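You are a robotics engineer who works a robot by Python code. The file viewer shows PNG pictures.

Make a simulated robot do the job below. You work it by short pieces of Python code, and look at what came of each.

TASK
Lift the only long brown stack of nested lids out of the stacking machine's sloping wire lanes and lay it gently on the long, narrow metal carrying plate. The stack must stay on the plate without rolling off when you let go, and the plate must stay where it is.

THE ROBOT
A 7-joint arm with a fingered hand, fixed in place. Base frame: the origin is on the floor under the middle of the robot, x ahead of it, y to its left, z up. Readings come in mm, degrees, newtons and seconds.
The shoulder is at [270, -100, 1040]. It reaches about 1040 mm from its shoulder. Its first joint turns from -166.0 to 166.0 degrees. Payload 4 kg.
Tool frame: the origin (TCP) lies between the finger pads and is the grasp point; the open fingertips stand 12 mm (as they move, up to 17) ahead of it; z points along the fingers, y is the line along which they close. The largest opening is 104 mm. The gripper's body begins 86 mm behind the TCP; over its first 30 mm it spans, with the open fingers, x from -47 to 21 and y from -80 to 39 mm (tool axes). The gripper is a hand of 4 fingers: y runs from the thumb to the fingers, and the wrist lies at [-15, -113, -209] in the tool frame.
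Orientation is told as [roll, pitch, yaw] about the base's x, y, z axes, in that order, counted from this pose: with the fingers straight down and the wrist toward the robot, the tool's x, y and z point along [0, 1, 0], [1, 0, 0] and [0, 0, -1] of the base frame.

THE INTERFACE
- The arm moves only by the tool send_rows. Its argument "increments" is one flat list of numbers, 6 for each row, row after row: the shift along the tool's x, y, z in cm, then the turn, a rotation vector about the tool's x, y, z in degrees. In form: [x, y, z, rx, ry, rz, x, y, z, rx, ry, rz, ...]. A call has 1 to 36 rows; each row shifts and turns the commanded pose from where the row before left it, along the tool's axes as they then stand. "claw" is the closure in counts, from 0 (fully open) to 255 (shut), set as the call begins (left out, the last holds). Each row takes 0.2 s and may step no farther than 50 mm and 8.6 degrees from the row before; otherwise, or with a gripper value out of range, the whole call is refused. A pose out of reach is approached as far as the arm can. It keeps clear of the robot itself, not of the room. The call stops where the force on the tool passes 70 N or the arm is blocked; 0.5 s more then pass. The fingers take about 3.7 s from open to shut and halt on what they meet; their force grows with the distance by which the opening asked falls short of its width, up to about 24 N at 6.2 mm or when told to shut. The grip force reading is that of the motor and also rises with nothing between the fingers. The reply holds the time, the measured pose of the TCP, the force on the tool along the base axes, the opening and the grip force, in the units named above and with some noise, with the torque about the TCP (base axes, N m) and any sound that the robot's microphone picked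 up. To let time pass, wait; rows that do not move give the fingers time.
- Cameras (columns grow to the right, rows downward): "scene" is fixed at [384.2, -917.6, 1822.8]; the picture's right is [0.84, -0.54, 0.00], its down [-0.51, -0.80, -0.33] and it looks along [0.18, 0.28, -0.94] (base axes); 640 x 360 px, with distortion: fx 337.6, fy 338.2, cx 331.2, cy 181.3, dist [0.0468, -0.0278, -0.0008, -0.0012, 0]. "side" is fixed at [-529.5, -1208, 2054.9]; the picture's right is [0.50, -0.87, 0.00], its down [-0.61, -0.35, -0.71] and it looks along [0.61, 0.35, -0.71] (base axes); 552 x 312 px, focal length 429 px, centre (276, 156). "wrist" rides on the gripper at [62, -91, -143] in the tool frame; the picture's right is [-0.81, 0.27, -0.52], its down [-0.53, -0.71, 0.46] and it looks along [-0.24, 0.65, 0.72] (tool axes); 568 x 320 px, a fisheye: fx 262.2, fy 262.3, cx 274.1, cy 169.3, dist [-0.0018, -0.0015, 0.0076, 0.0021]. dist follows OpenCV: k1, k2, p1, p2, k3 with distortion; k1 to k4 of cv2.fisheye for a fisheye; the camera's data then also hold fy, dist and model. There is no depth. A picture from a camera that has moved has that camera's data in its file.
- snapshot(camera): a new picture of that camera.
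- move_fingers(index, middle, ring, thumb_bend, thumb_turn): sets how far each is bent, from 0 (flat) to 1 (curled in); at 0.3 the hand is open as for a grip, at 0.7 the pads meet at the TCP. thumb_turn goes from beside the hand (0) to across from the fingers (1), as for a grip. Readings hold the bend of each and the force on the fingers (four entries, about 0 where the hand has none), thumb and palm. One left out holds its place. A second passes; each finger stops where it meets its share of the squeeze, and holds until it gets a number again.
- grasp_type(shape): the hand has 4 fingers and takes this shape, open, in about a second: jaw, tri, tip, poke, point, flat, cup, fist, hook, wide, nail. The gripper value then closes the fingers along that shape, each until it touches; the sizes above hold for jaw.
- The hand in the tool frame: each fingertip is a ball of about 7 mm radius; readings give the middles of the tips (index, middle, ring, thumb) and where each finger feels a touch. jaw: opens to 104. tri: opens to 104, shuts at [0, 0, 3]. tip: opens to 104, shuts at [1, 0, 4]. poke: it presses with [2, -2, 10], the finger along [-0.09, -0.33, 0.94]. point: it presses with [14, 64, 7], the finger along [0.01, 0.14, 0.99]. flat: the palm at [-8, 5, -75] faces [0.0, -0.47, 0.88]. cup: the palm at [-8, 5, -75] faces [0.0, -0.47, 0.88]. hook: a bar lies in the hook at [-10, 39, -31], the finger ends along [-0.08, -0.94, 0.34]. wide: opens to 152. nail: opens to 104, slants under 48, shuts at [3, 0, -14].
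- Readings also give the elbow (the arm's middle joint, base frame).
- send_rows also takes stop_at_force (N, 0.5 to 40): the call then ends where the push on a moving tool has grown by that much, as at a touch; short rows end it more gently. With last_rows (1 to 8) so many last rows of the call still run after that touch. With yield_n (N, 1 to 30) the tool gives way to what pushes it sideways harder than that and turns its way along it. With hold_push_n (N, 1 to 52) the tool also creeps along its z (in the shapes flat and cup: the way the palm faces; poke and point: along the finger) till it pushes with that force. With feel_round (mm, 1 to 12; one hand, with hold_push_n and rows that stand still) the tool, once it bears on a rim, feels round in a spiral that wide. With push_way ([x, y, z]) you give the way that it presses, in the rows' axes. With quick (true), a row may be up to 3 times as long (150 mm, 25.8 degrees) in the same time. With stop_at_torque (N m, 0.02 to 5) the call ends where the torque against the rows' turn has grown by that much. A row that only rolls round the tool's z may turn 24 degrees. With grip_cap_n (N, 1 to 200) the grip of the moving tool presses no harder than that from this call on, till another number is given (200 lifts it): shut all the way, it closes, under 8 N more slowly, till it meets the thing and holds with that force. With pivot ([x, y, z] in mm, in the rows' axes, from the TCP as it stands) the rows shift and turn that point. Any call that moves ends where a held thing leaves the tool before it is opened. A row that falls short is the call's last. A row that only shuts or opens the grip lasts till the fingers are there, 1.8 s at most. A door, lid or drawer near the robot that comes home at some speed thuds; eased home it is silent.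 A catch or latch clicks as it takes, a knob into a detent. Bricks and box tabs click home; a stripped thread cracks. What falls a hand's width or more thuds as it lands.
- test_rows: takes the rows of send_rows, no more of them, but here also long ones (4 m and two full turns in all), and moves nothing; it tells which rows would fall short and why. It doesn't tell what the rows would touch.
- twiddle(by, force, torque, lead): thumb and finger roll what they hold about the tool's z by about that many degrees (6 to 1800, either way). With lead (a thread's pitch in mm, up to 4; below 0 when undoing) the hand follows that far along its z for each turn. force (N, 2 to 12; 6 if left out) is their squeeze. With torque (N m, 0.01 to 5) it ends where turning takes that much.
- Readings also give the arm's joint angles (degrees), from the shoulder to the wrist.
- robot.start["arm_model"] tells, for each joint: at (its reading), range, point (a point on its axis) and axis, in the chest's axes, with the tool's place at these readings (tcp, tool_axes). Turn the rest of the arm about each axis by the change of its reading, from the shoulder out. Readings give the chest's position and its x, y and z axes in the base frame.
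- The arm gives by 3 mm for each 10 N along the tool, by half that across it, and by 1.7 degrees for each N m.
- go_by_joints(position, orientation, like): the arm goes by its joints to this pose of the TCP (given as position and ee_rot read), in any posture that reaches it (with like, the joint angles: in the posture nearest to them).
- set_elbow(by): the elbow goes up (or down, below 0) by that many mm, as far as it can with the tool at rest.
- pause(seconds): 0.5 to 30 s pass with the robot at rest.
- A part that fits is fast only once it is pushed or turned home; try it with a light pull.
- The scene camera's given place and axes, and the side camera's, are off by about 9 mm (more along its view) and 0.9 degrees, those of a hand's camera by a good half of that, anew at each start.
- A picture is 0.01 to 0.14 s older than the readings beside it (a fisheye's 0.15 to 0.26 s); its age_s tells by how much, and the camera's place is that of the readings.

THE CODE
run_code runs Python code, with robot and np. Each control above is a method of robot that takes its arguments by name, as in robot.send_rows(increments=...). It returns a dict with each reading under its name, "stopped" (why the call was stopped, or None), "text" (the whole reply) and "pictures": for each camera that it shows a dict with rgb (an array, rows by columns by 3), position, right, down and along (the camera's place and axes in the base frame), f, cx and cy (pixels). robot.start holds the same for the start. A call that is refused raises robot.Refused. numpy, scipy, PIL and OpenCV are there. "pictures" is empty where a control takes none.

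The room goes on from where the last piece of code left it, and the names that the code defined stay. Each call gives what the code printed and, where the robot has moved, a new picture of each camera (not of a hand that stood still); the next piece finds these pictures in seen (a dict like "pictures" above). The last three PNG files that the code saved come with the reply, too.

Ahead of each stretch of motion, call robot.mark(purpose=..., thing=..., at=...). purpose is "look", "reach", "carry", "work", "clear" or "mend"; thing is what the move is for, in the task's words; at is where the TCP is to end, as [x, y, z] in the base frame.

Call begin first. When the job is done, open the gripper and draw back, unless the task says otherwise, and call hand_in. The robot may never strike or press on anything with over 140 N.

Request:
begin()

```text
The code runs in /workdir/runs/start0.
time_s: 0.0
position: [286.6, -449.7, 942.7]
ee_rot: [0.1, 0.1, 0.1]
ft_force: [0.0, -0.7, -0.3]
moment: [-0.01, -0.03, 0.03]
finger_gap: 103.6
finger_force: 0.0
shape: jaw
bend: [0.3, 0.3, 0.3, 0.3, 0.97]
finger forces: [0.0, 0.0, 0.0, 0.0, 0.0, 0.0]
fingertips: [[5.7, 58.4, 3.1], [-12.6, 59.0, 3.9], [-27.9, 59.6, 0.4], [0.4, -59.0, 1.2]]
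joint angles: [113.9, 13.0, 9.7, 133.3, 43.6, 53.2, -137.0]
elbow: [223.9, -222.8, 1445.5]
chest position: [271.2, -0.3, 1039.7]
chest axes: [[1.0, -0.0002, -0.0012], [0.0002, 1.0, 0.0016], [0.0012, -0.0016, 1.0]]
at 0 s; pictures: scene, wrist, side
```

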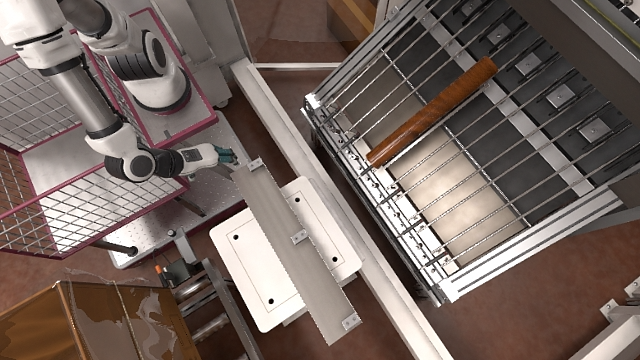

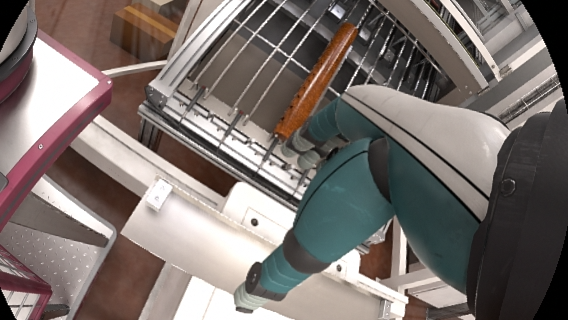

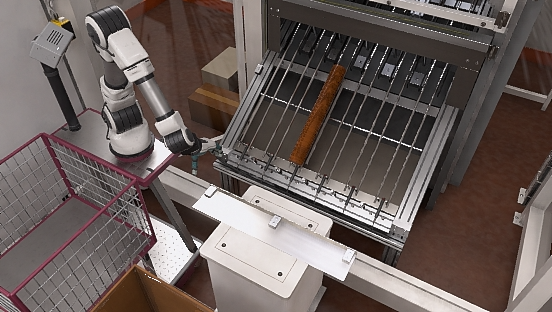

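```python
from PIL import Image
import cv2
S=robot.start
print(S.keys())
print(S['arm_model'])
for k,p in S['pictures'].items():
    print(k,{a:b for a,b in p.items() if a!='rgb'})
    im=Image.fromarray(p['rgb']); im.resize((im.width*3,im.height*3),Image.LANCZOS).save(k+'0.png')
```

```text
dict_keys(['stopped', 'text', 'time_s', 'position', 'ee_rot', 'ft_force', 'moment', 'finger_gap', 'finger_force', 'shape', 'bend', 'finger forces', 'fingertips', 'joint angles', 'elbow', 'chest position', 'chest axes', 'pictures', 'arm_model'])
{'at': [113.86, 13.05, 9.67, 133.33, 43.59, 53.24, -137.03], 'range': [[-164.0, 164.0], [-84.0, 118.0], [-147.0, 147.0], [2.0, 147.0], [-164.0, 164.0], [-115.0, 115.0], [-172.0, 172.0]], 'point': [[-1.0, -98.6, -142.8], [-1.2, -98.3, 1.2], [-13.0, -124.4, 125.1], [-49.8, -223.1, 405.4], [-71.8, -321.0, 327.9], [-99.2, -461.1, 115.8], [-57.0, -461.2, 59.9]], 'axis': [[0.0012, -0.0016, -1.0], [0.9146, -0.4045, 0.0017], [-0.0925, -0.2049, 0.9744], [0.9677, -0.249, 0.0395], [-0.1071, -0.5479, -0.8297], [0.5436, -0.731, 0.4125], [0.6029, -0.0019, -0.7978]], 'slides': [False, False, False, False, False, False, False], 'tcp': [14.5, -446.6, -93.3], 'tool_axes': [[0.0003, 1.0, -0.0022], [1.0, -0.0003, 0.0013], [0.0013, -0.0022, -1.0]]}
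scene {'position': array([ 384.2, -917.6, 1822.8]), 'right': array([ 0.8445, -0.5356,  0.    ]), 'down': array([-0.5052, -0.7966, -0.3319]), 'along': array([ 0.1778,  0.2803, -0.9433]), 'f': 337.6, 'cx': 331.2, 'cy': 181.3, 'fy': 338.2, 'dist': array([ 0.0468, -0.0278, -0.0008, -0.0012,  0.    ]), 'model': 'radial', 'age_s': 0.017}
wrist {'position': array([ 196.2, -387.7, 1087.3]), 'right': array([ 0.2759, -0.8107,  0.5163]), 'down': array([-0.714 , -0.5325, -0.4546]), 'along': array([ 0.6435, -0.2432, -0.7258]), 'f': 262.2, 'cx': 274.1, 'cy': 169.3, 'fy': 262.3, 'dist': array([-0.0018, -0.0015,  0.0076,  0.0021]), 'model': 'fisheye', 'age_s': 0.209}
side {'position': array([ -529.5, -1208. ,  2054.9]), 'right': array([ 0.4969, -0.8678,  0.    ]), 'down': array([-0.6146, -0.3519, -0.706 ]), 'along': array([ 0.6127,  0.3508, -0.7082]), 'f': 428.6, 'cx': 276.0, 'cy': 156.0, 'age_s': 0.021}
at 0 s; pictures: scene0.png, wrist0.png, side0.png
```

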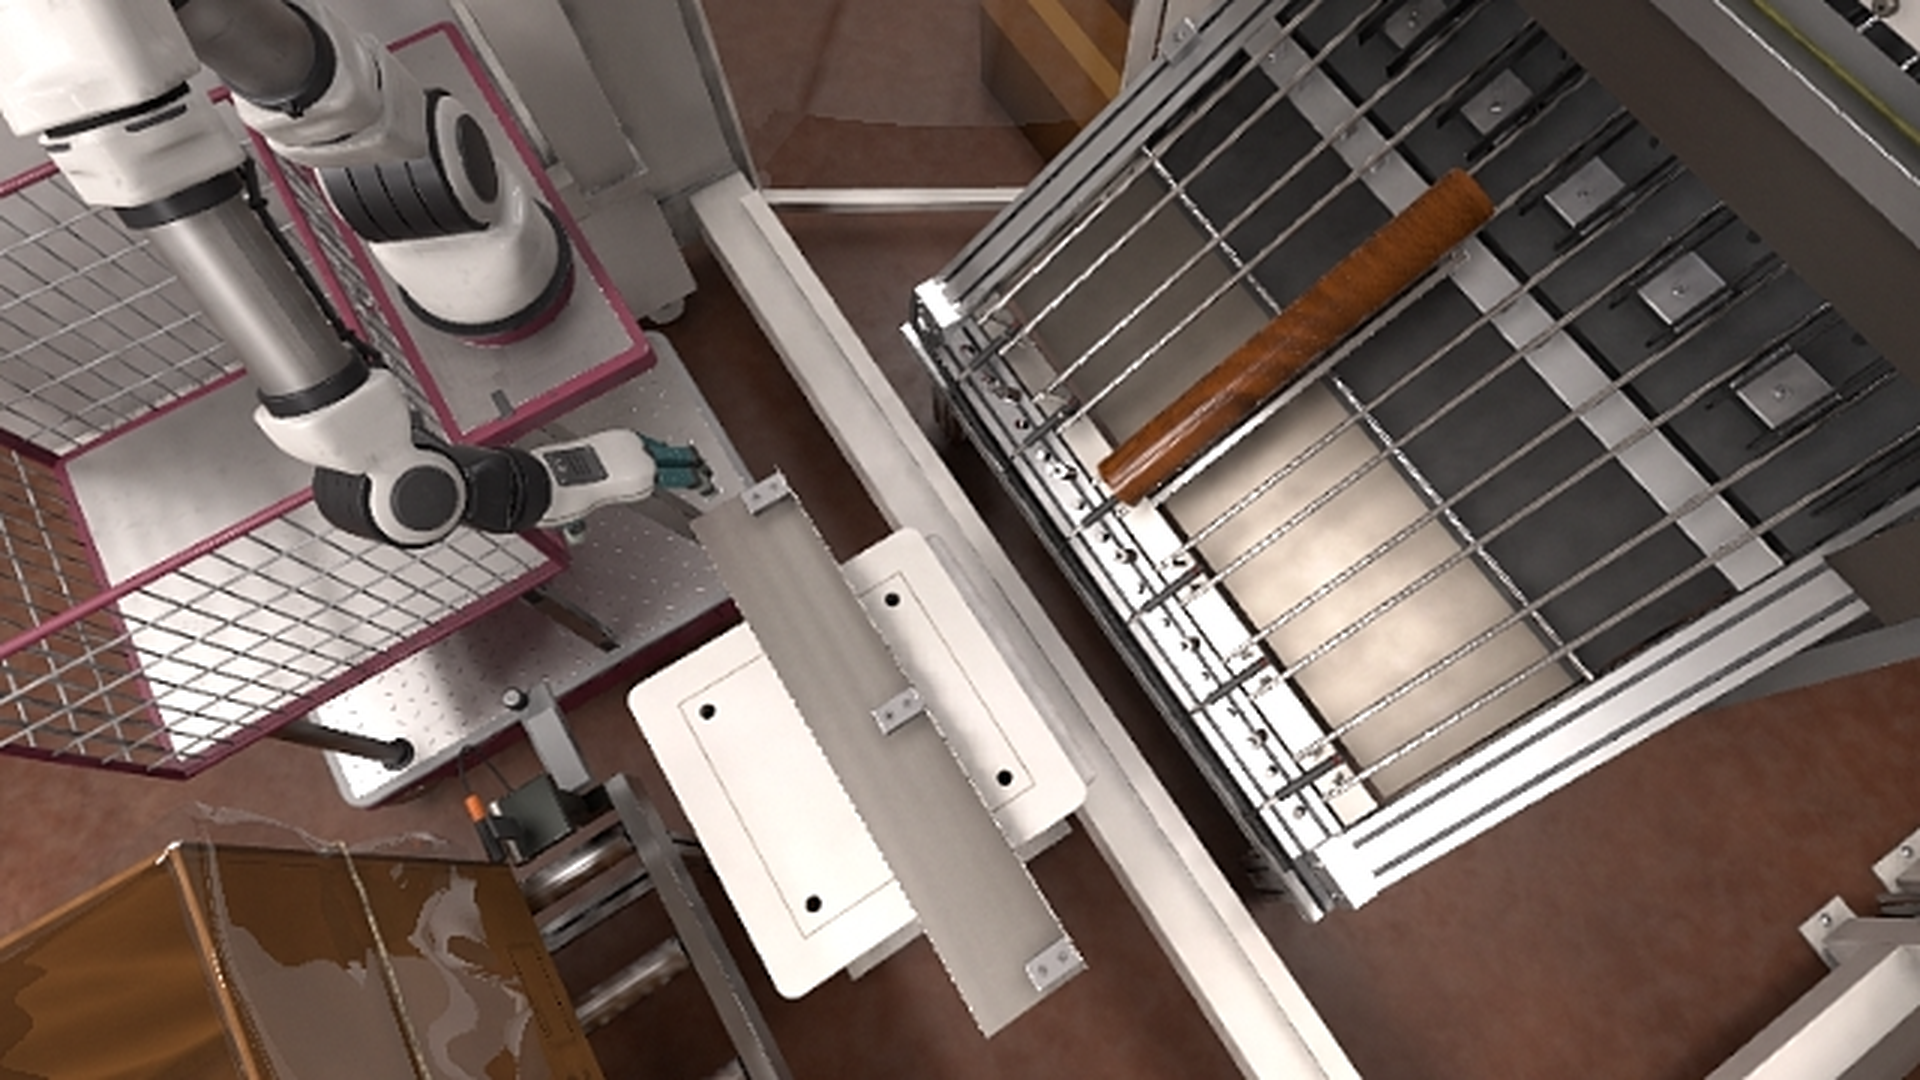

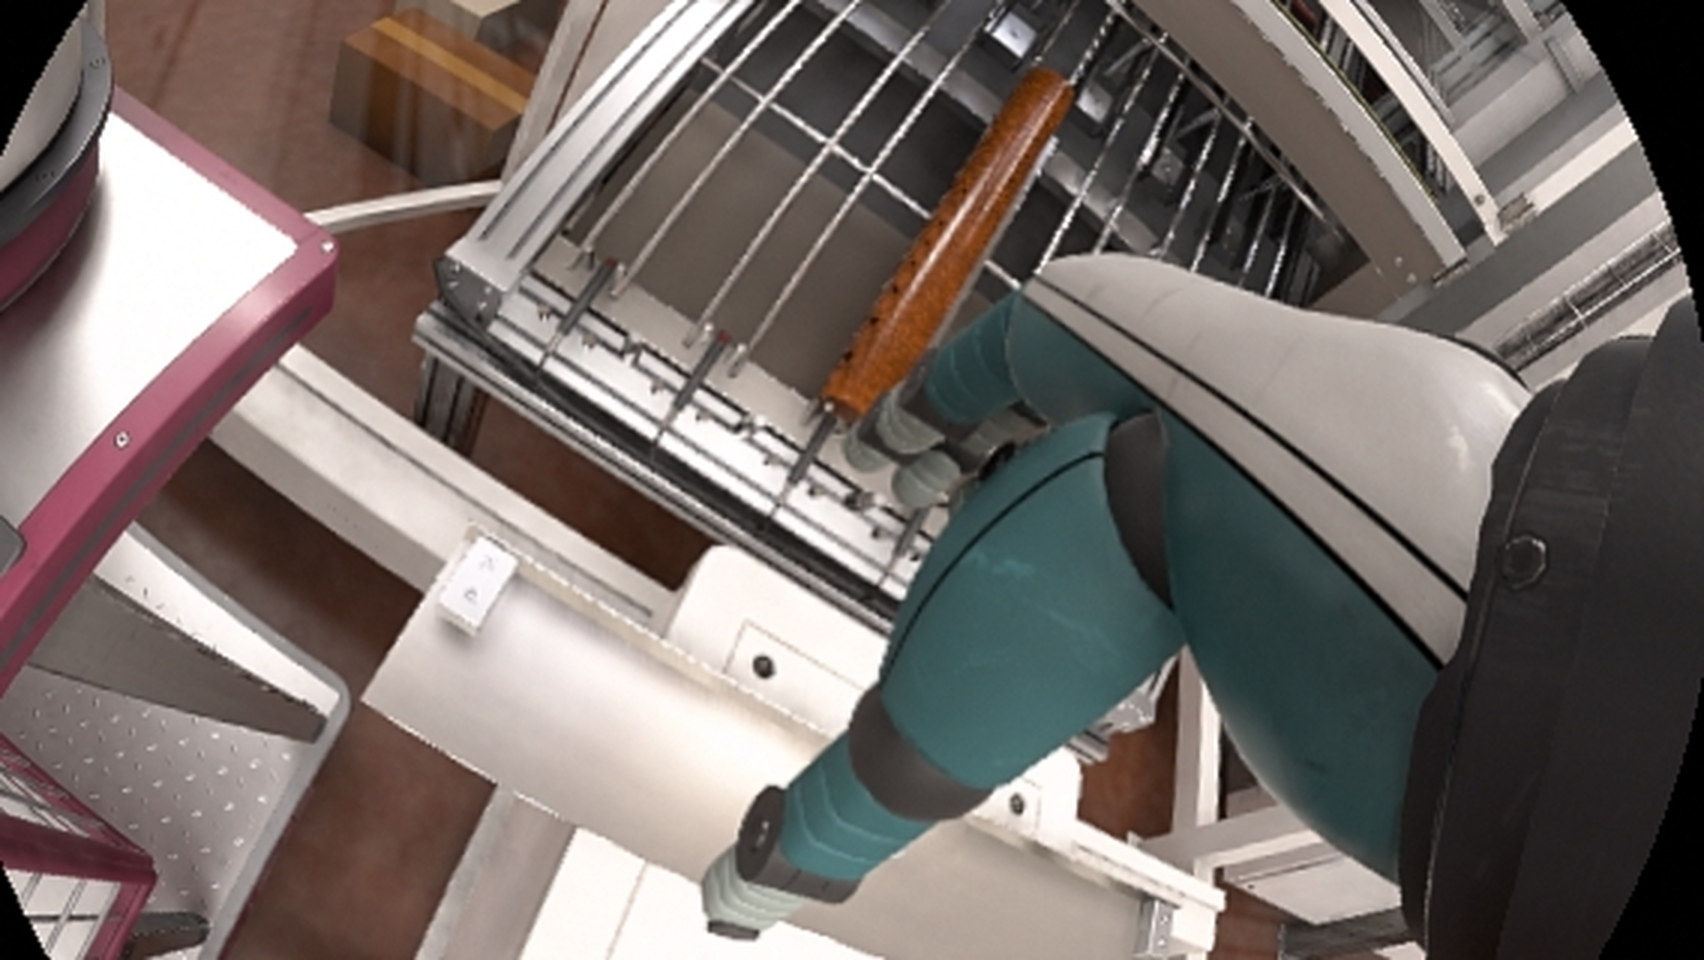

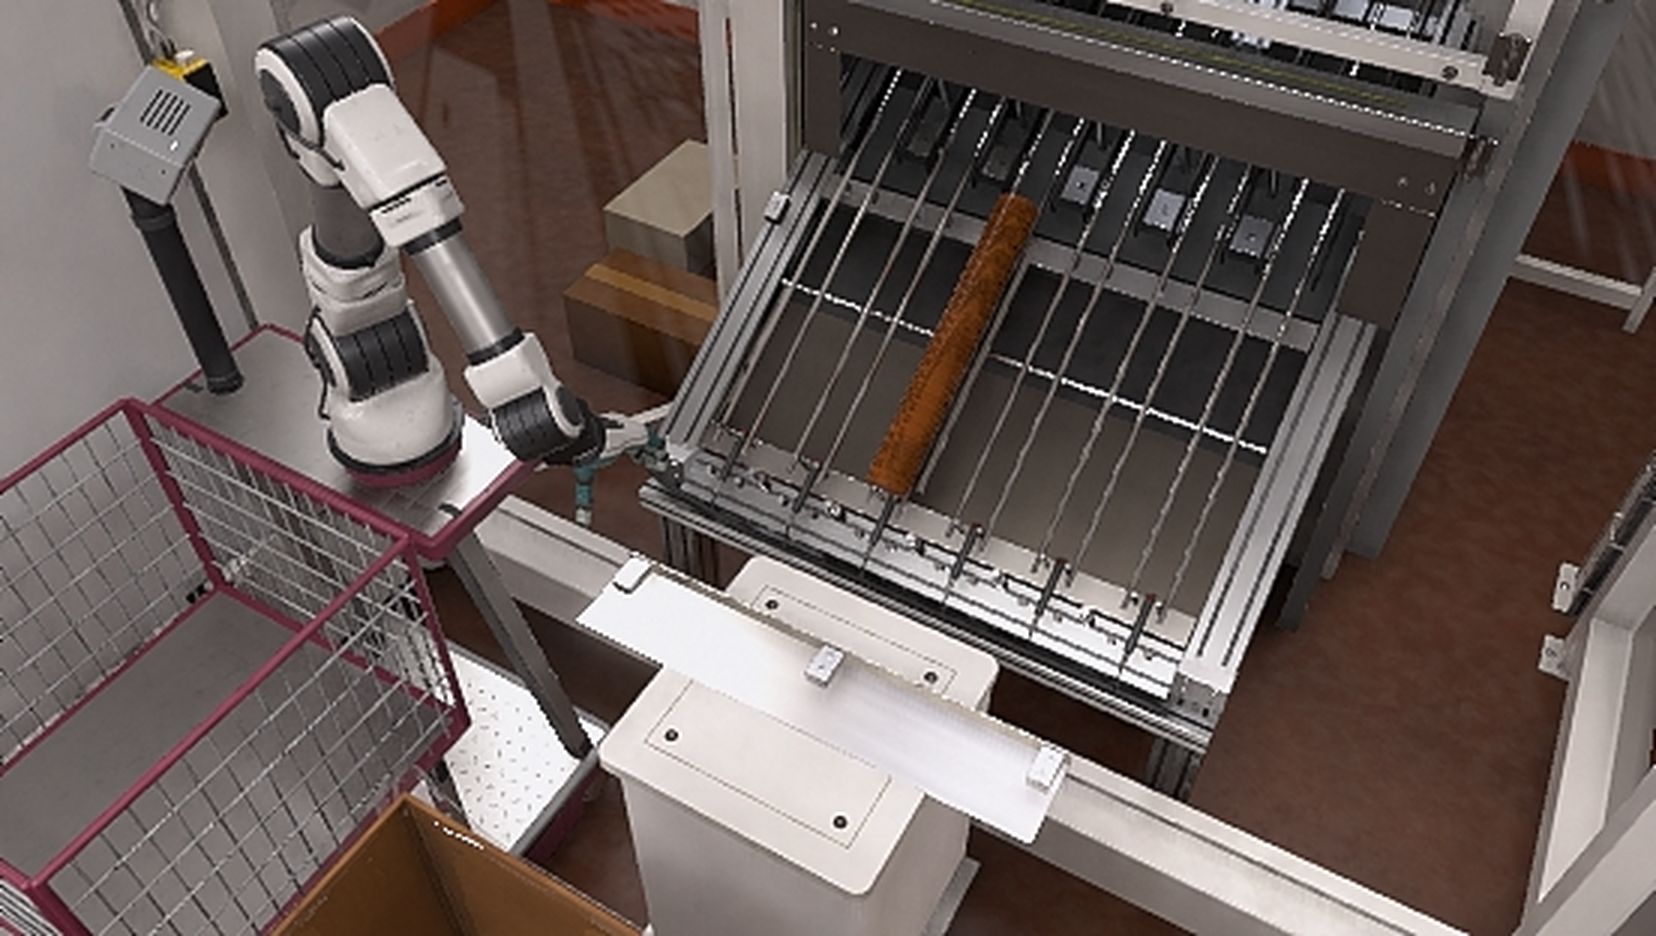

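```python
def avg(cam,n=8):
    ps=[robot.snapshot(camera=cam)['pictures'][cam] for _ in range(n)]
    p=dict(ps[-1]); p['rgb']=np.mean([q['rgb'].astype(float) for q in ps],0).astype(np.uint8); return p
P0={c:avg(c) for c in ['scene','side','wrist']}
def ray(p,uv):
    K=np.array([[p['f'],0,p['cx']],[0,p.get('fy',p['f']),p['cy']],[0,0,1]])
    pt=np.array([[uv]],float)
    if p.get('model')=='fisheye': n=cv2.fisheye.undistortPoints(pt,K,np.array(p['dist']))[0,0]
    elif 'dist' in p: n=cv2.undistortPoints(pt,K,np.array(p['dist']))[0,0]
    else: n=[(uv[0]-p['cx'])/p['f'],(uv[1]-p['cy'])/p['f']]
    d=n[0]*p['right']+n[1]*p['down']+p['along']; return np.array(p['position']),d/np.linalg.norm(d)
def proj(p,X):
    X=np.atleast_2d(np.array(X,float))-p['position']
    C=np.stack([X@p['right'],X@p['down'],X@p['along']],1)
    K=np.array([[p['f'],0,p['cx']],[0,p.get('fy',p['f']),p['cy']],[0,0,1]])
    if p.get('model')=='fisheye': return cv2.fisheye.projectPoints(C[None],np.zeros(3),np.zeros(3),K,np.array(p['dist']))[0][0]
    return cv2.projectPoints(C,np.zeros(3),np.zeros(3),K,np.array(p.get('dist',np.zeros(5)),float))[0][:,0]
def tri(obs):
    A=np.zeros((3,3));b=np.zeros(3);R=[ray(p,uv) for p,uv in obs]
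    for o,d in R:
        M=np.eye(3)-np.outer(d,d);A+=M;b+=M@o
    X=np.linalg.solve(A,b)
    return X,[float(np.linalg.norm(np.cross(X-o,d)).round(1)) for o,d in R]
def onz(p,uv,z):
    o,d=ray(p,uv);return o+d*(z-o[2])/d[2]
from PIL import ImageDraw
def zoom(p,box,s,name,pts=None,grid=10,gamma=1):
    x0,y0,x1,y1=box
    a=(255*(p['rgb']/255.)**gamma).astype(np.uint8)
    im=Image.fromarray(a).crop(box).resize(((x1-x0)*s,(y1-y0)*s),Image.BICUBIC)
    d=ImageDraw.Draw(im)
    for x in range((x0//grid+1)*grid,x1,grid):
        X=(x-x0+.5)*s; d.line([X,0,X,8],fill='yellow'); d.text((X+2,8),str(x),fill='yellow')
    for y in range((y0//grid+1)*grid,y1,grid):
        Y=(y-y0+.5)*s; d.line([0,Y,8,Y],fill='yellow'); d.text((10,Y-5),str(y),fill='yellow')
    if pts is not None:
        for u,v in pts:
            X=(u-x0+.5)*s;Y=(v-y0+.5)*s; d.ellipse([X-2,Y-2,X+2,Y+2],fill='lime')
    im.save(name)
zoom(P0['scene'],(200,140,380,360),6,'a.png')
zoom(P0['side'],(180,170,370,312),8,'b.png')
zoom(P0['wrist'],(110,160,420,320),5,'c.png',gamma=2)
```

```text
at 0 s; pictures: a.png, b.png, c.png
```

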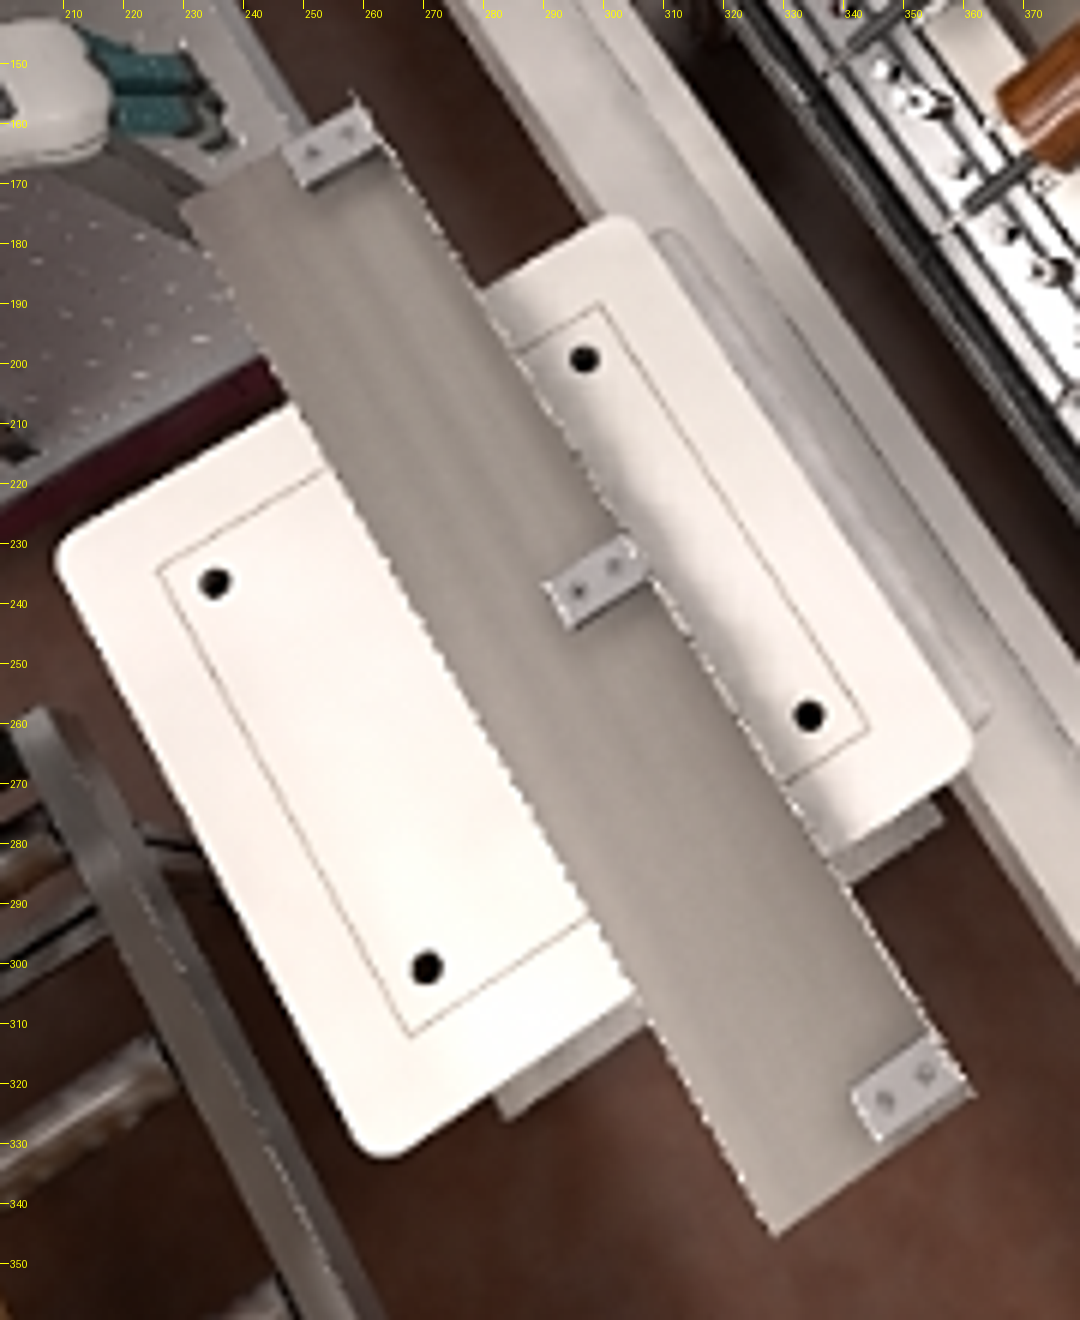

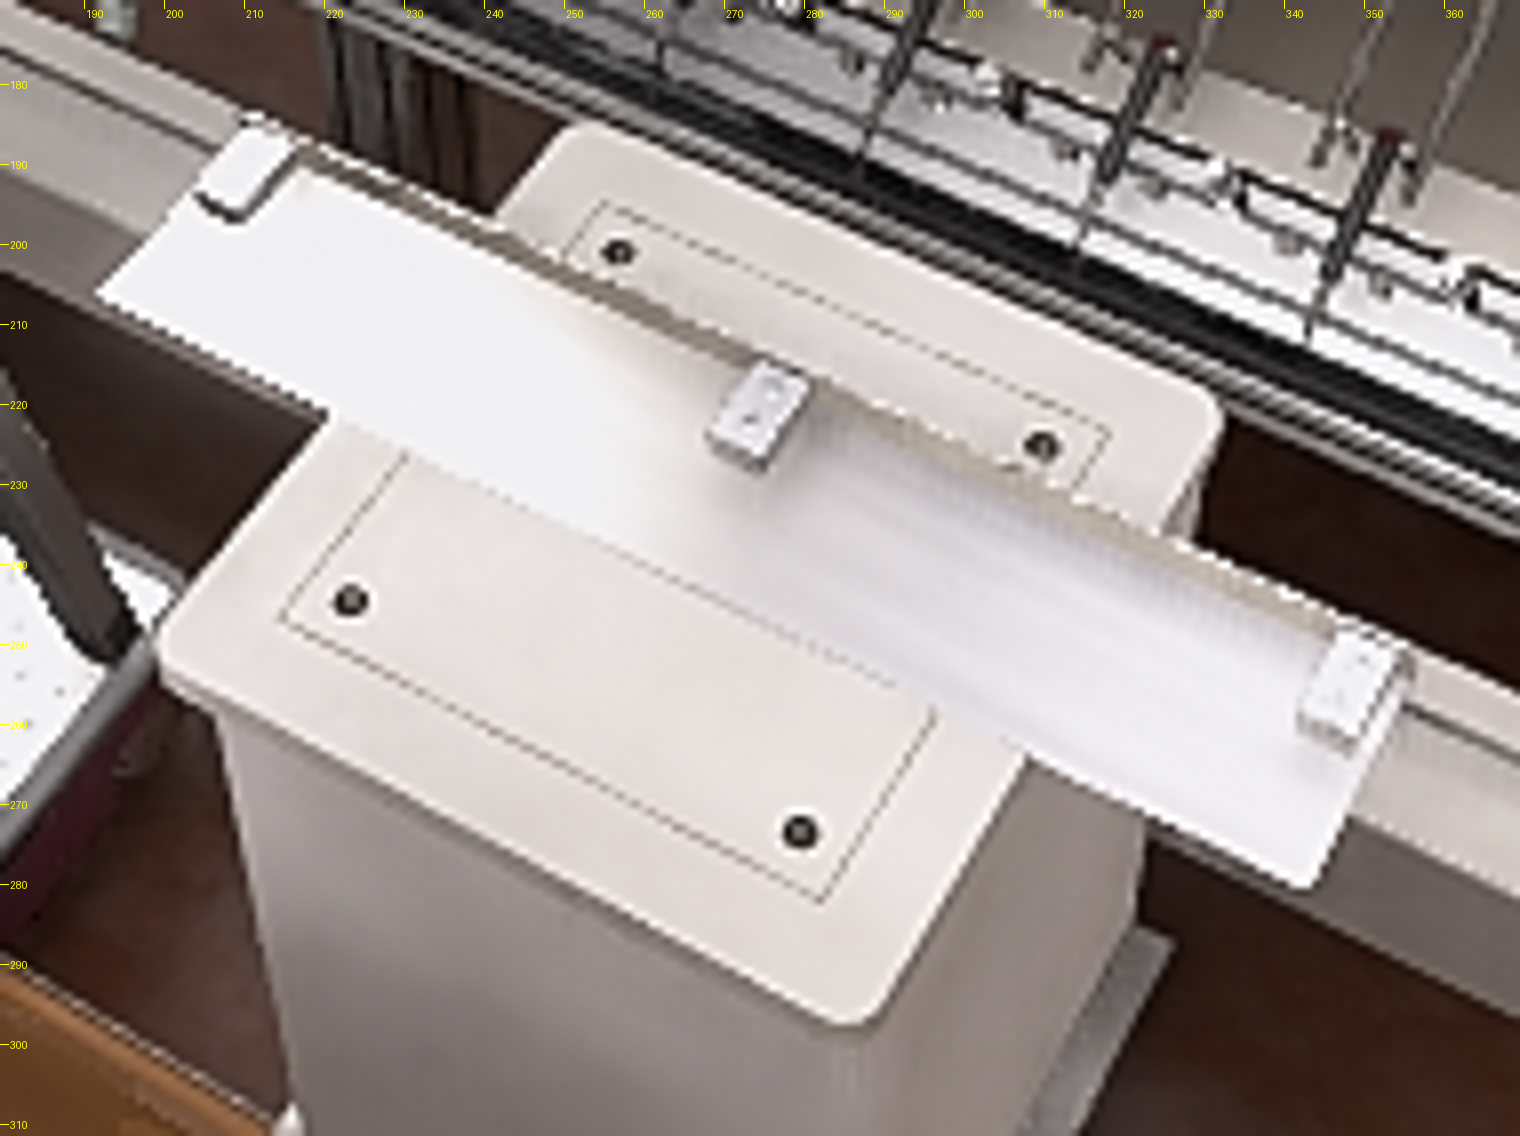

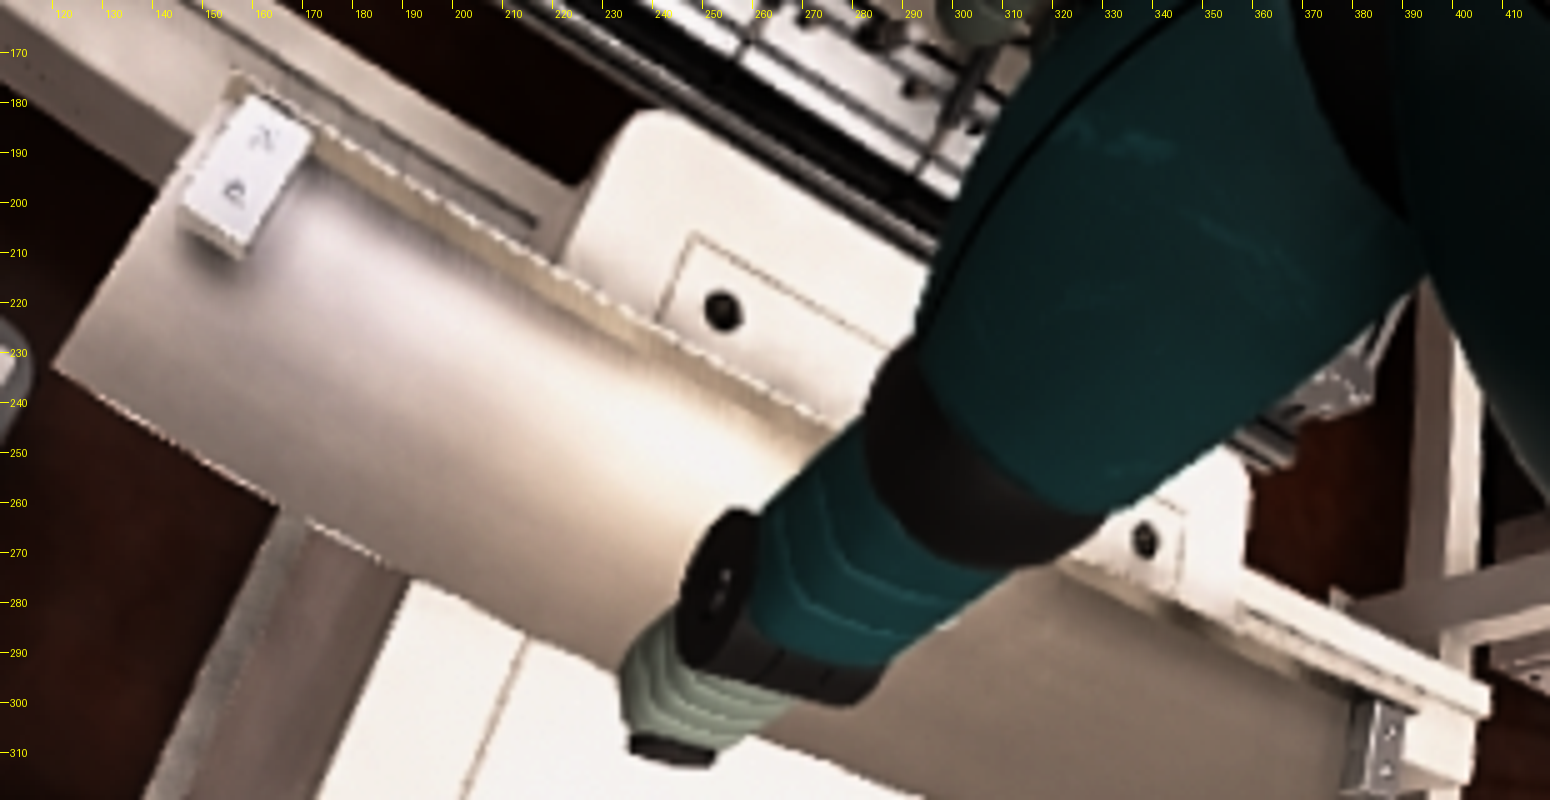

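```python
def A(x,y): return (200+x/6-.5,140+y/6-.5)
def B(x,y): return (180+x/8-.5,170+y/8-.5)
def C(x,y): return (110+x/5-.5,160+y/5-.5)
F={
'scr_far_l':dict(scene=A(584,359),side=B(618,252),wrist=C(723,311)),
'scr_far_r':dict(scene=A(809,715),side=B(1041,445),wrist=C(1145,540)),
'scr_near_l':dict(scene=A(215,583),side=B(350,600)),
'scr_near_r':dict(scene=A(427,967),side=B(800,832)),
'pl_near_l':dict(scene=A(180,207),side=B(95,294),wrist=C(52,366)),
'pl_near_r':dict(scene=A(775,1238),side=B(1310,890)),
'rim_l':dict(scene=A(355,95),side=B(250,113),wrist=C(237,69)),
'rim_r':dict(scene=A(976,1095),side=B(1416,652)),
'bl_l_s1':dict(scene=A(313,152),wrist=C(234,191)),
'bl_l_s2':dict(scene=A(347,133),wrist=C(264,138)),
'bl_m_s1':dict(scene=A(579,591),side=B(750,418)),
'bl_m_s2':dict(scene=A(614,566),side=B(772,385)),
'bl_r_s1':dict(scene=A(885,1100),side=B(1340,706),wrist=C(1387,757)),
'bl_r_s2':dict(scene=A(926,1074),side=B(1362,672),wrist=C(1390,730)),
'rect_far_l':dict(scene=A(599,304),side=B(603,201),wrist=C(695,233)),
'rect_far_r':dict(scene=A(869,732),side=B(1111,432),wrist=C(1186,510)),
'rect_near_l':dict(scene=A(158,571),side=B(279,618)),
'rect_near_r':dict(scene=A(411,1036),side=B(822,902)),
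}
for k,v in F.items():
    X,e=tri([(P0[c],uv) for c,uv in v.items()]);print(k,X.round(0),e)
zoom(P0['scene'],(340,35,530,200),7,'a.png')
zoom(P0['side'],(255,50,375,200),8,'b.png')
zoom(P0['wrist'],(215,5,385,185),6,'c.png')
```

```text
scr_far_l [ 464. -548.  595.] [5.2, 9.6, 7.2]
scr_far_r [ 464. -807.  596.] [5.7, 10.3, 6.8]
scr_near_l [ 206. -541.  576.] [0.5, 0.5]
scr_near_r [ 207. -803.  573.] [1.3, 1.3]
pl_near_l [ 298. -316.  586.] [3.2, 5.5, 6.2]
pl_near_r [  302. -1029.   573.] [2.8, 2.8]
rim_l [ 432. -320.  610.] [4.6, 7.2, 6.6]
rim_r [  435. -1026.   593.] [3.6, 3.6]
bl_l_s1 [ 388. -347.  629.] [2.3, 2.3]
bl_l_s2 [ 413. -346.  628.] [1.6, 1.6]
bl_m_s1 [ 391. -668.  597.] [0.4, 0.4]
bl_m_s2 [ 416. -667.  594.] [0.1, 0.1]
bl_r_s1 [  389. -1005.   615.] [4.2, 13.2, 10.8]
bl_r_s2 [  411. -1007.   614.] [7.9, 12.0, 7.9]
rect_far_l [ 490. -522.  596.] [5.1, 10.0, 7.5]
rect_far_r [ 490. -834.  595.] [4.0, 10.4, 7.7]
rect_near_l [ 180. -516.  576.] [0.6, 0.6]
rect_near_r [ 181. -830.  572.] [1.7, 1.7]
at 0 s; pictures: a.png, b.png, c.png
```

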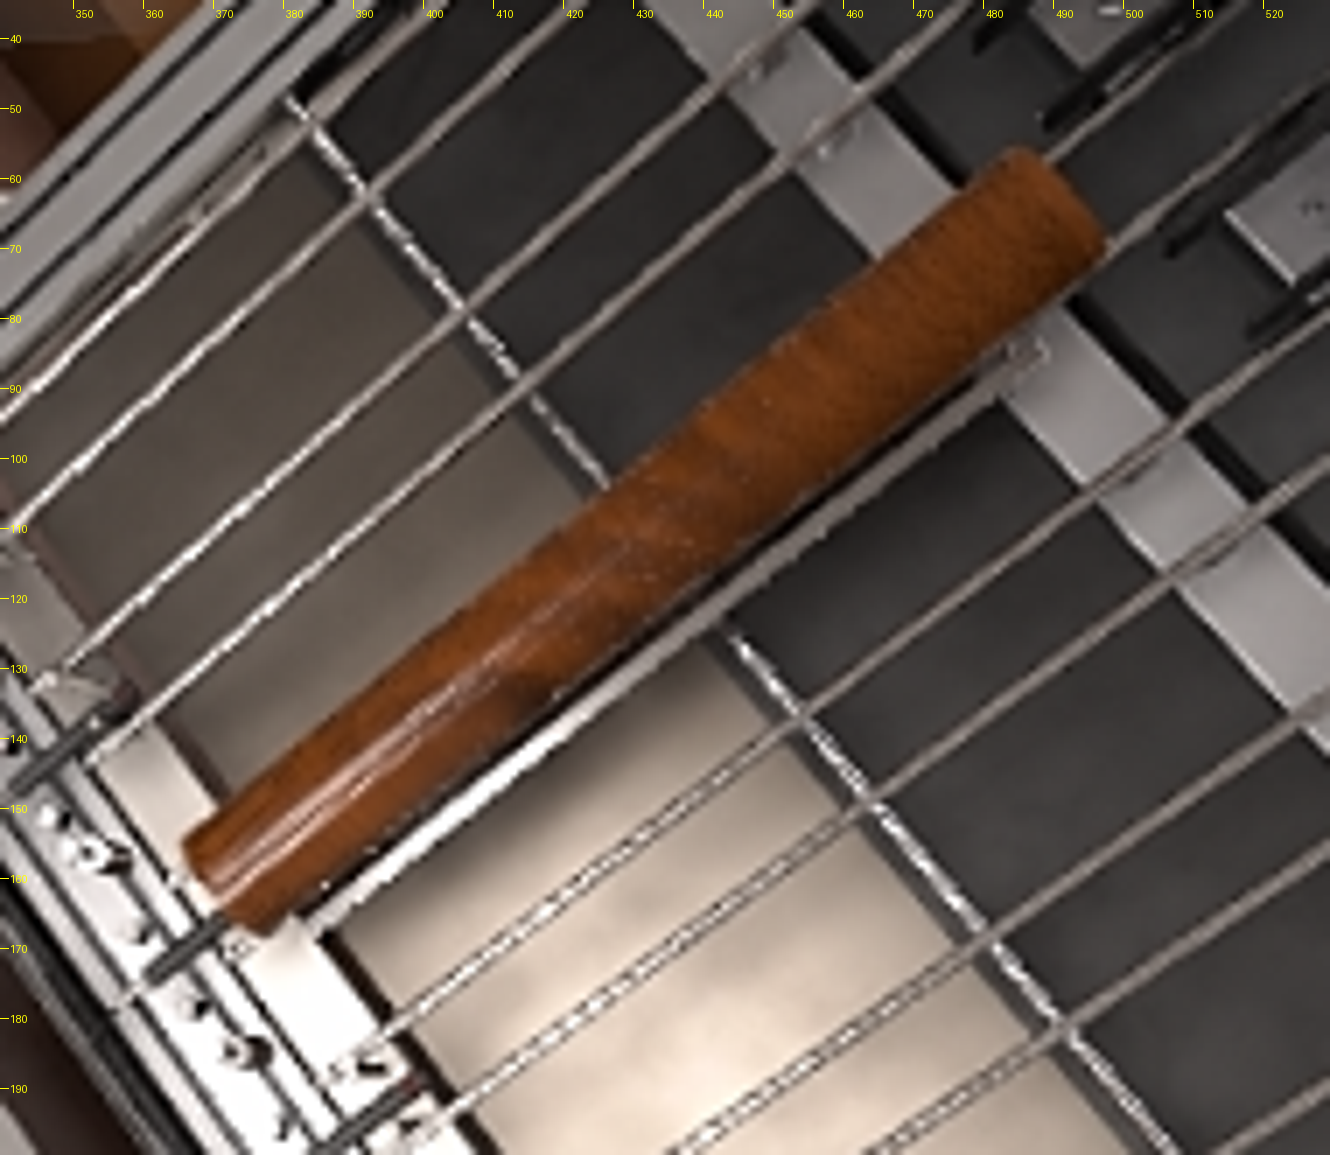

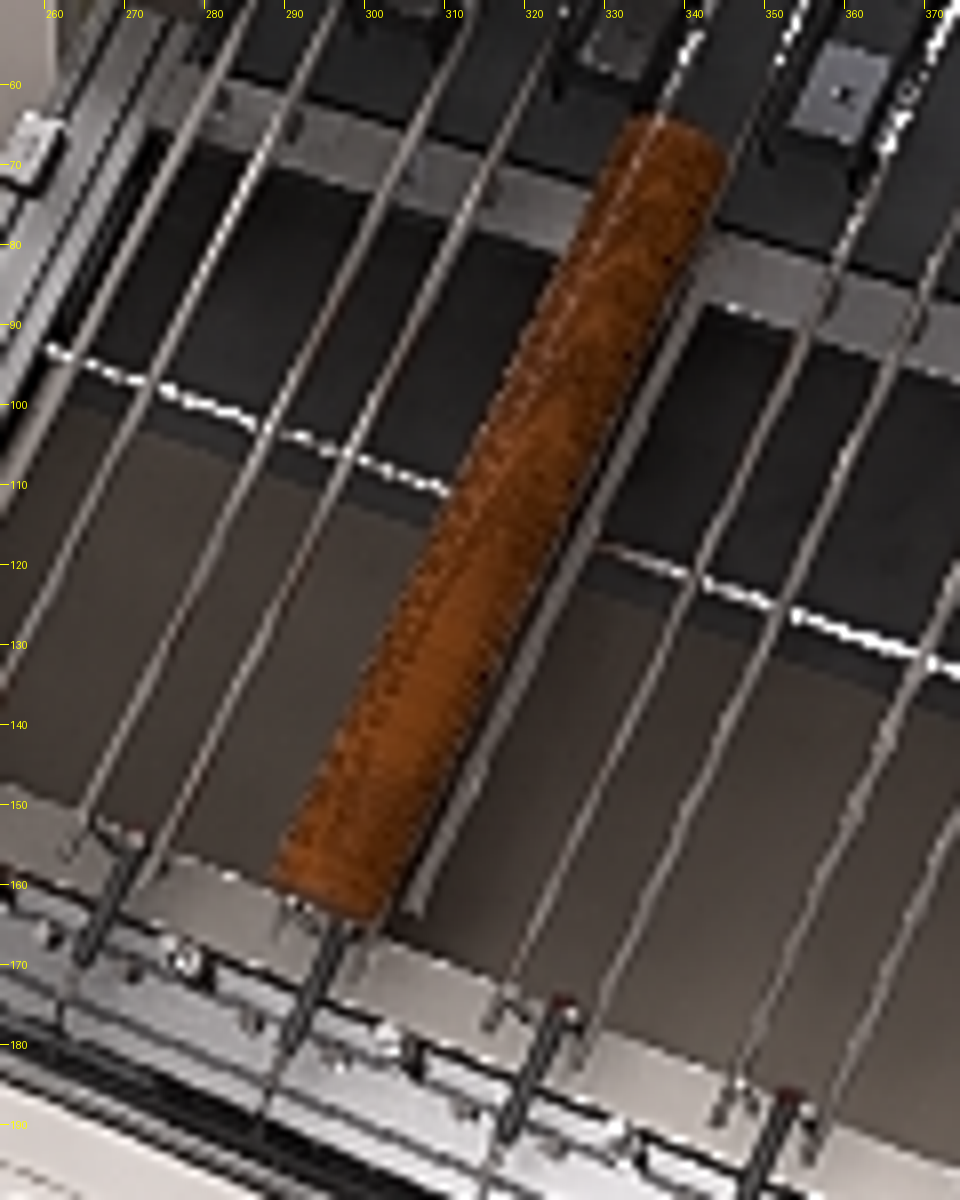

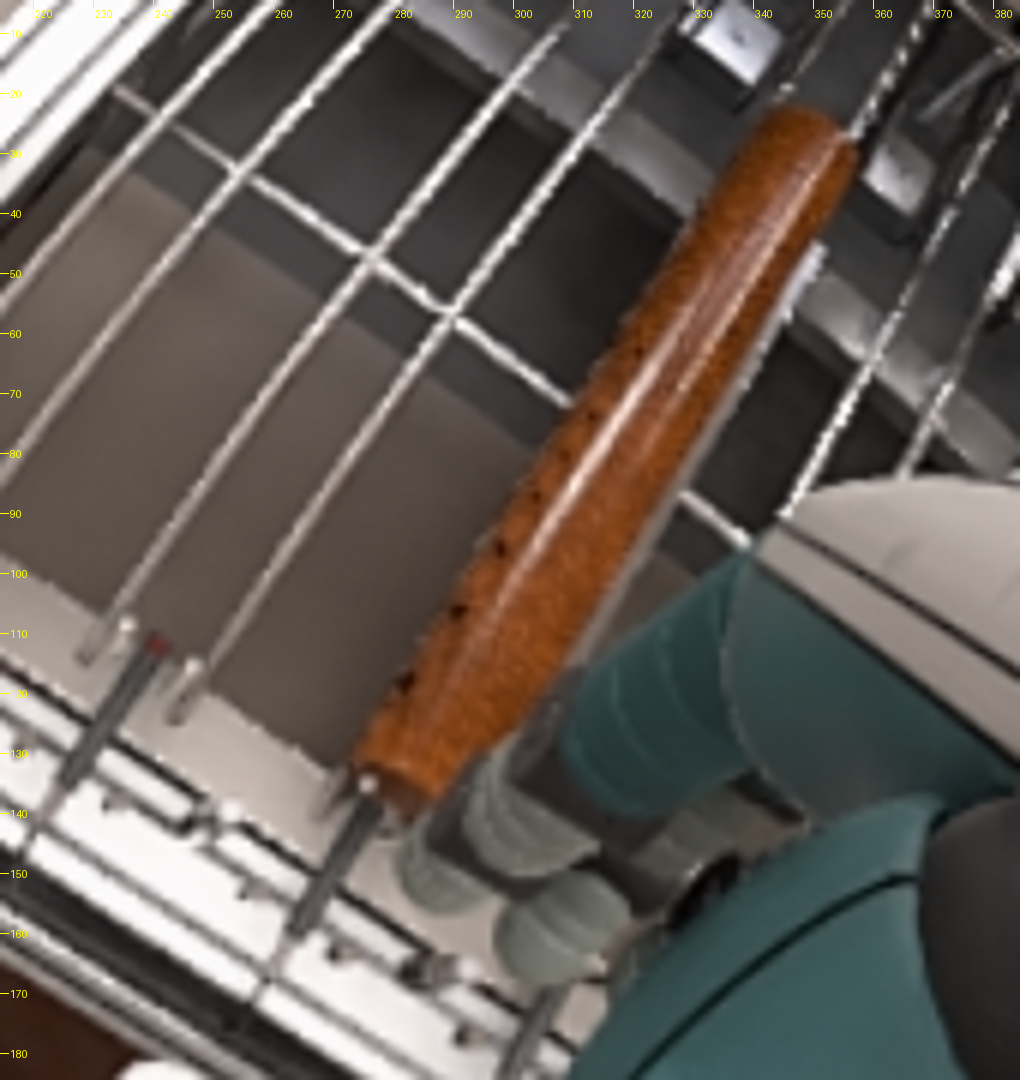

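```python
from scipy.spatial.transform import Rotation as Rot
R0=np.array([[0,1,0],[1,0,0],[0,0,-1.]]).T
def Rof(e): return Rot.from_euler('xyz',e,degrees=True).as_matrix()@R0
def eul(R): return Rot.from_matrix(R@R0.T).as_euler('xyz',degrees=True)
tips=np.array(S['position'])+np.array(S['fingertips'])@Rof(S['ee_rot']).T
print(tips)
zoom(P0['scene'],(170,130,260,195),14,'a.png',proj(P0['scene'],tips))
zoom(P0['side'],(170,120,250,190),14,'b.png',proj(P0['side'],tips))
zoom(P0['wrist'],(200,100,380,320),5,'c.png',proj(P0['wrist'],tips))
```

```text
[[ 344.98447117 -443.89268924  939.50803062]
 [ 345.61495436 -462.19019258  938.6750464 ]
 [ 346.2477287  -477.49519684  942.14728506]
 [ 227.59738477 -449.4008847   941.60367616]]
at 0 s; pictures: a.png, b.png, c.png
```

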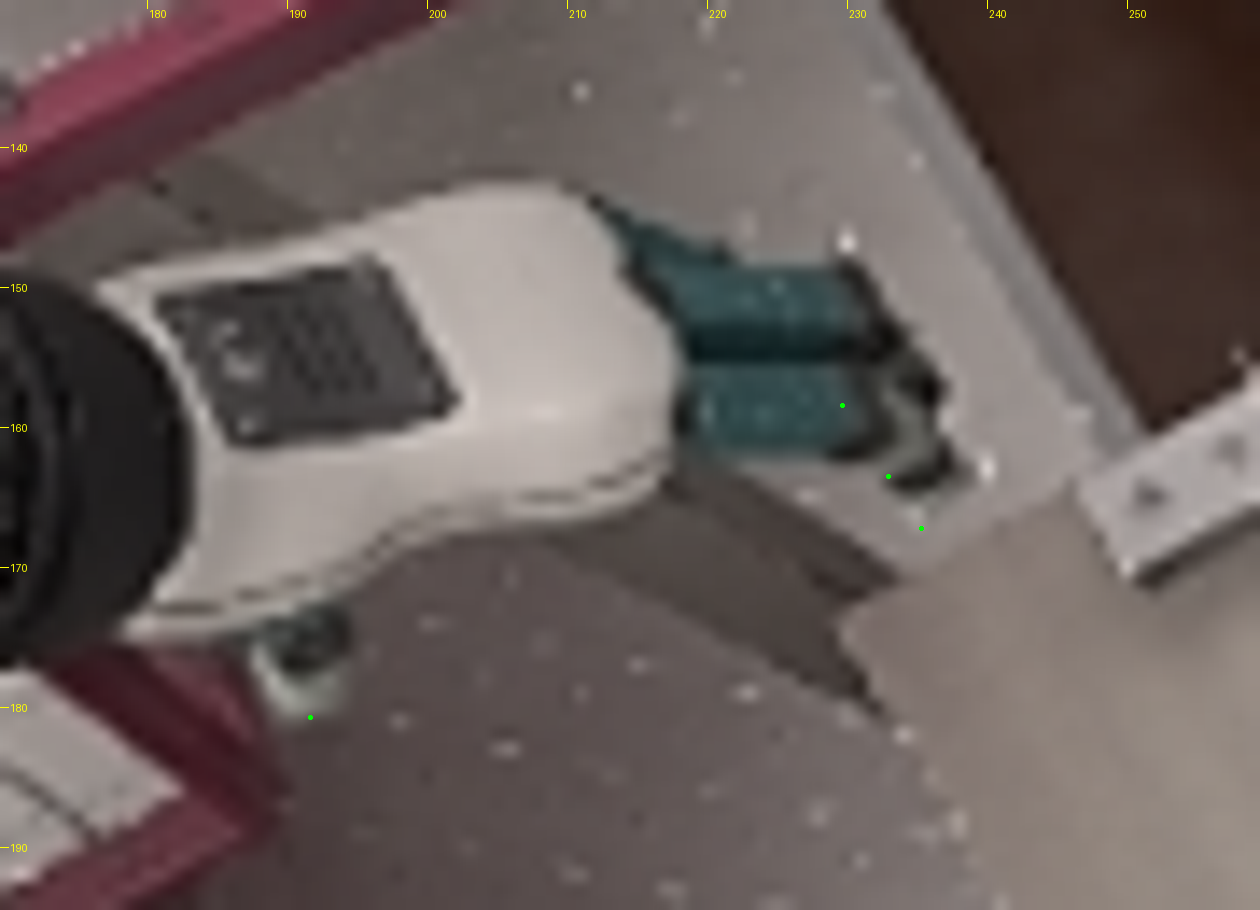

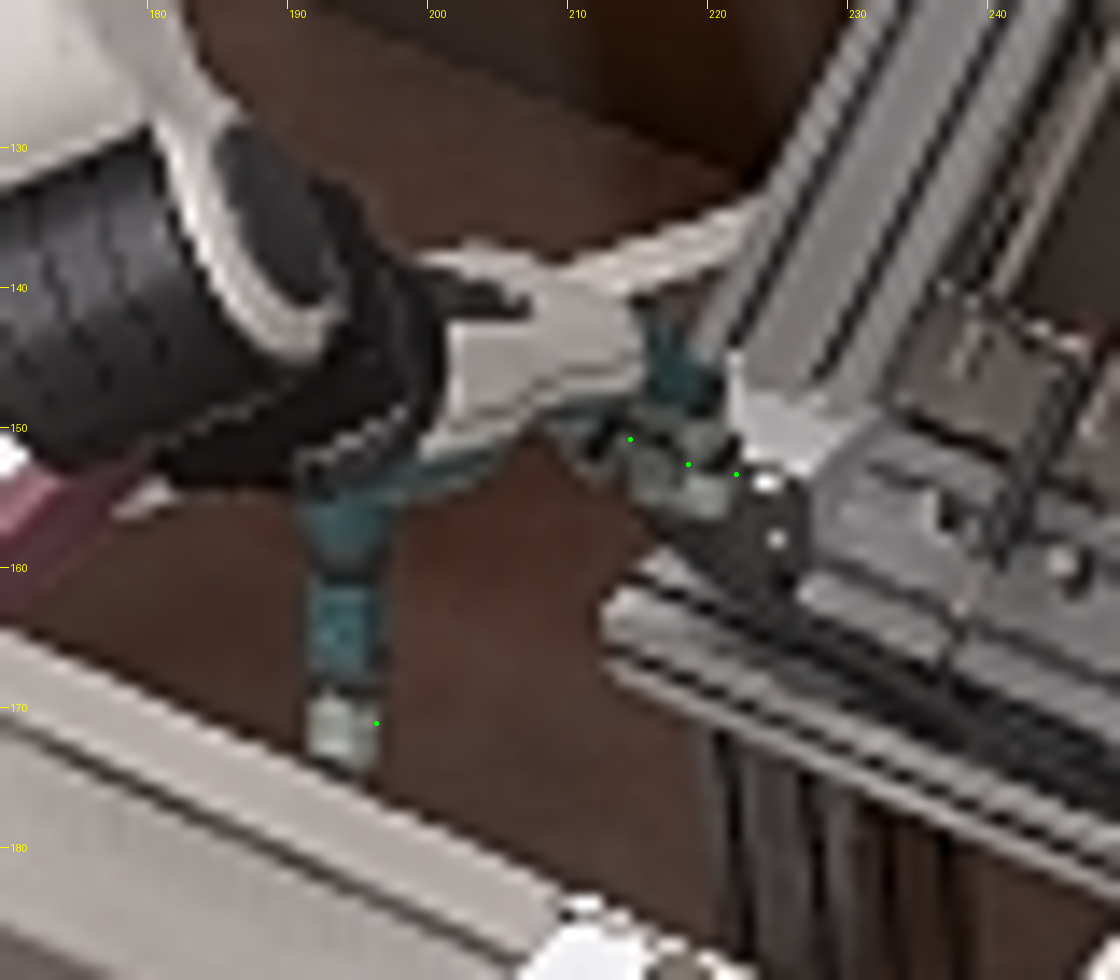

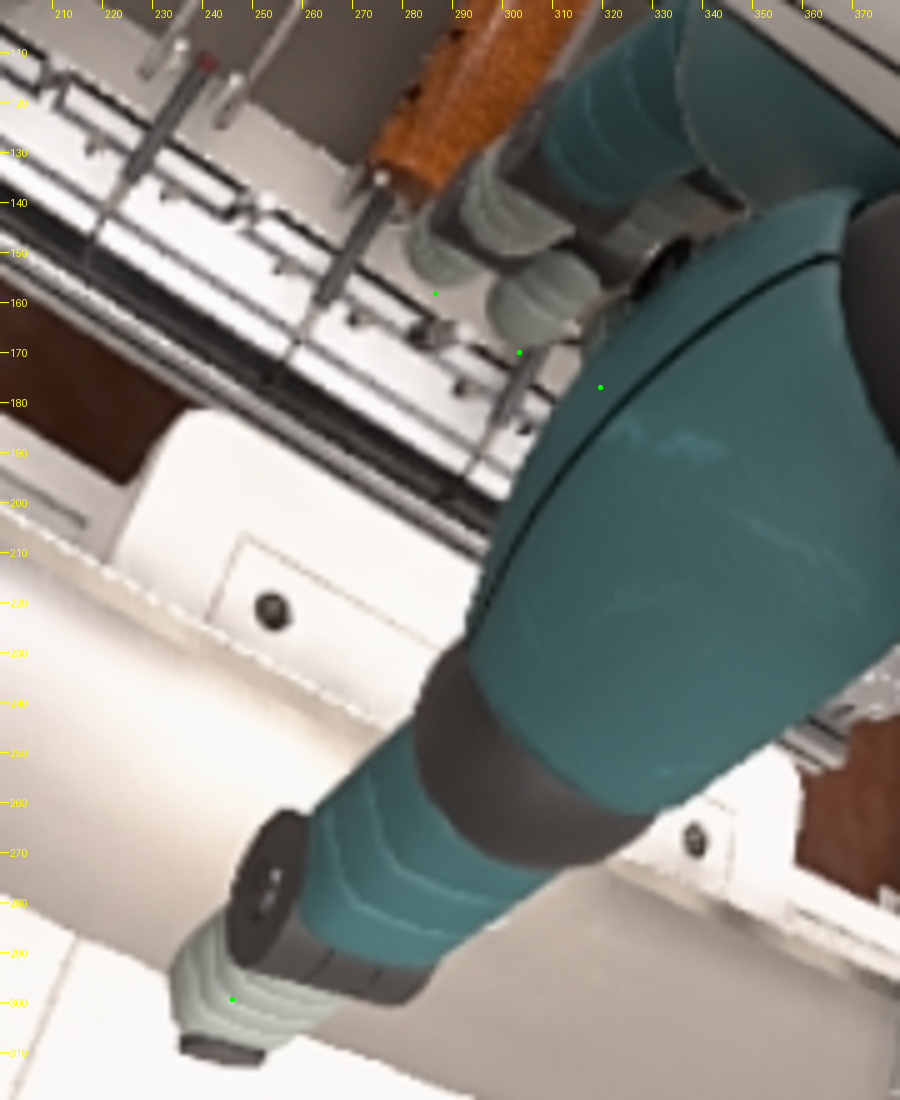

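```python
zoom(P0['scene'],(290,0,640,310),5,'a.png')
zoom(P0['side'],(205,20,470,255),6,'b.png')
zoom(P0['wrist'],(130,0,420,215),6,'c.png')
```

```text
at 0 s; pictures: a.png, b.png, c.png
```

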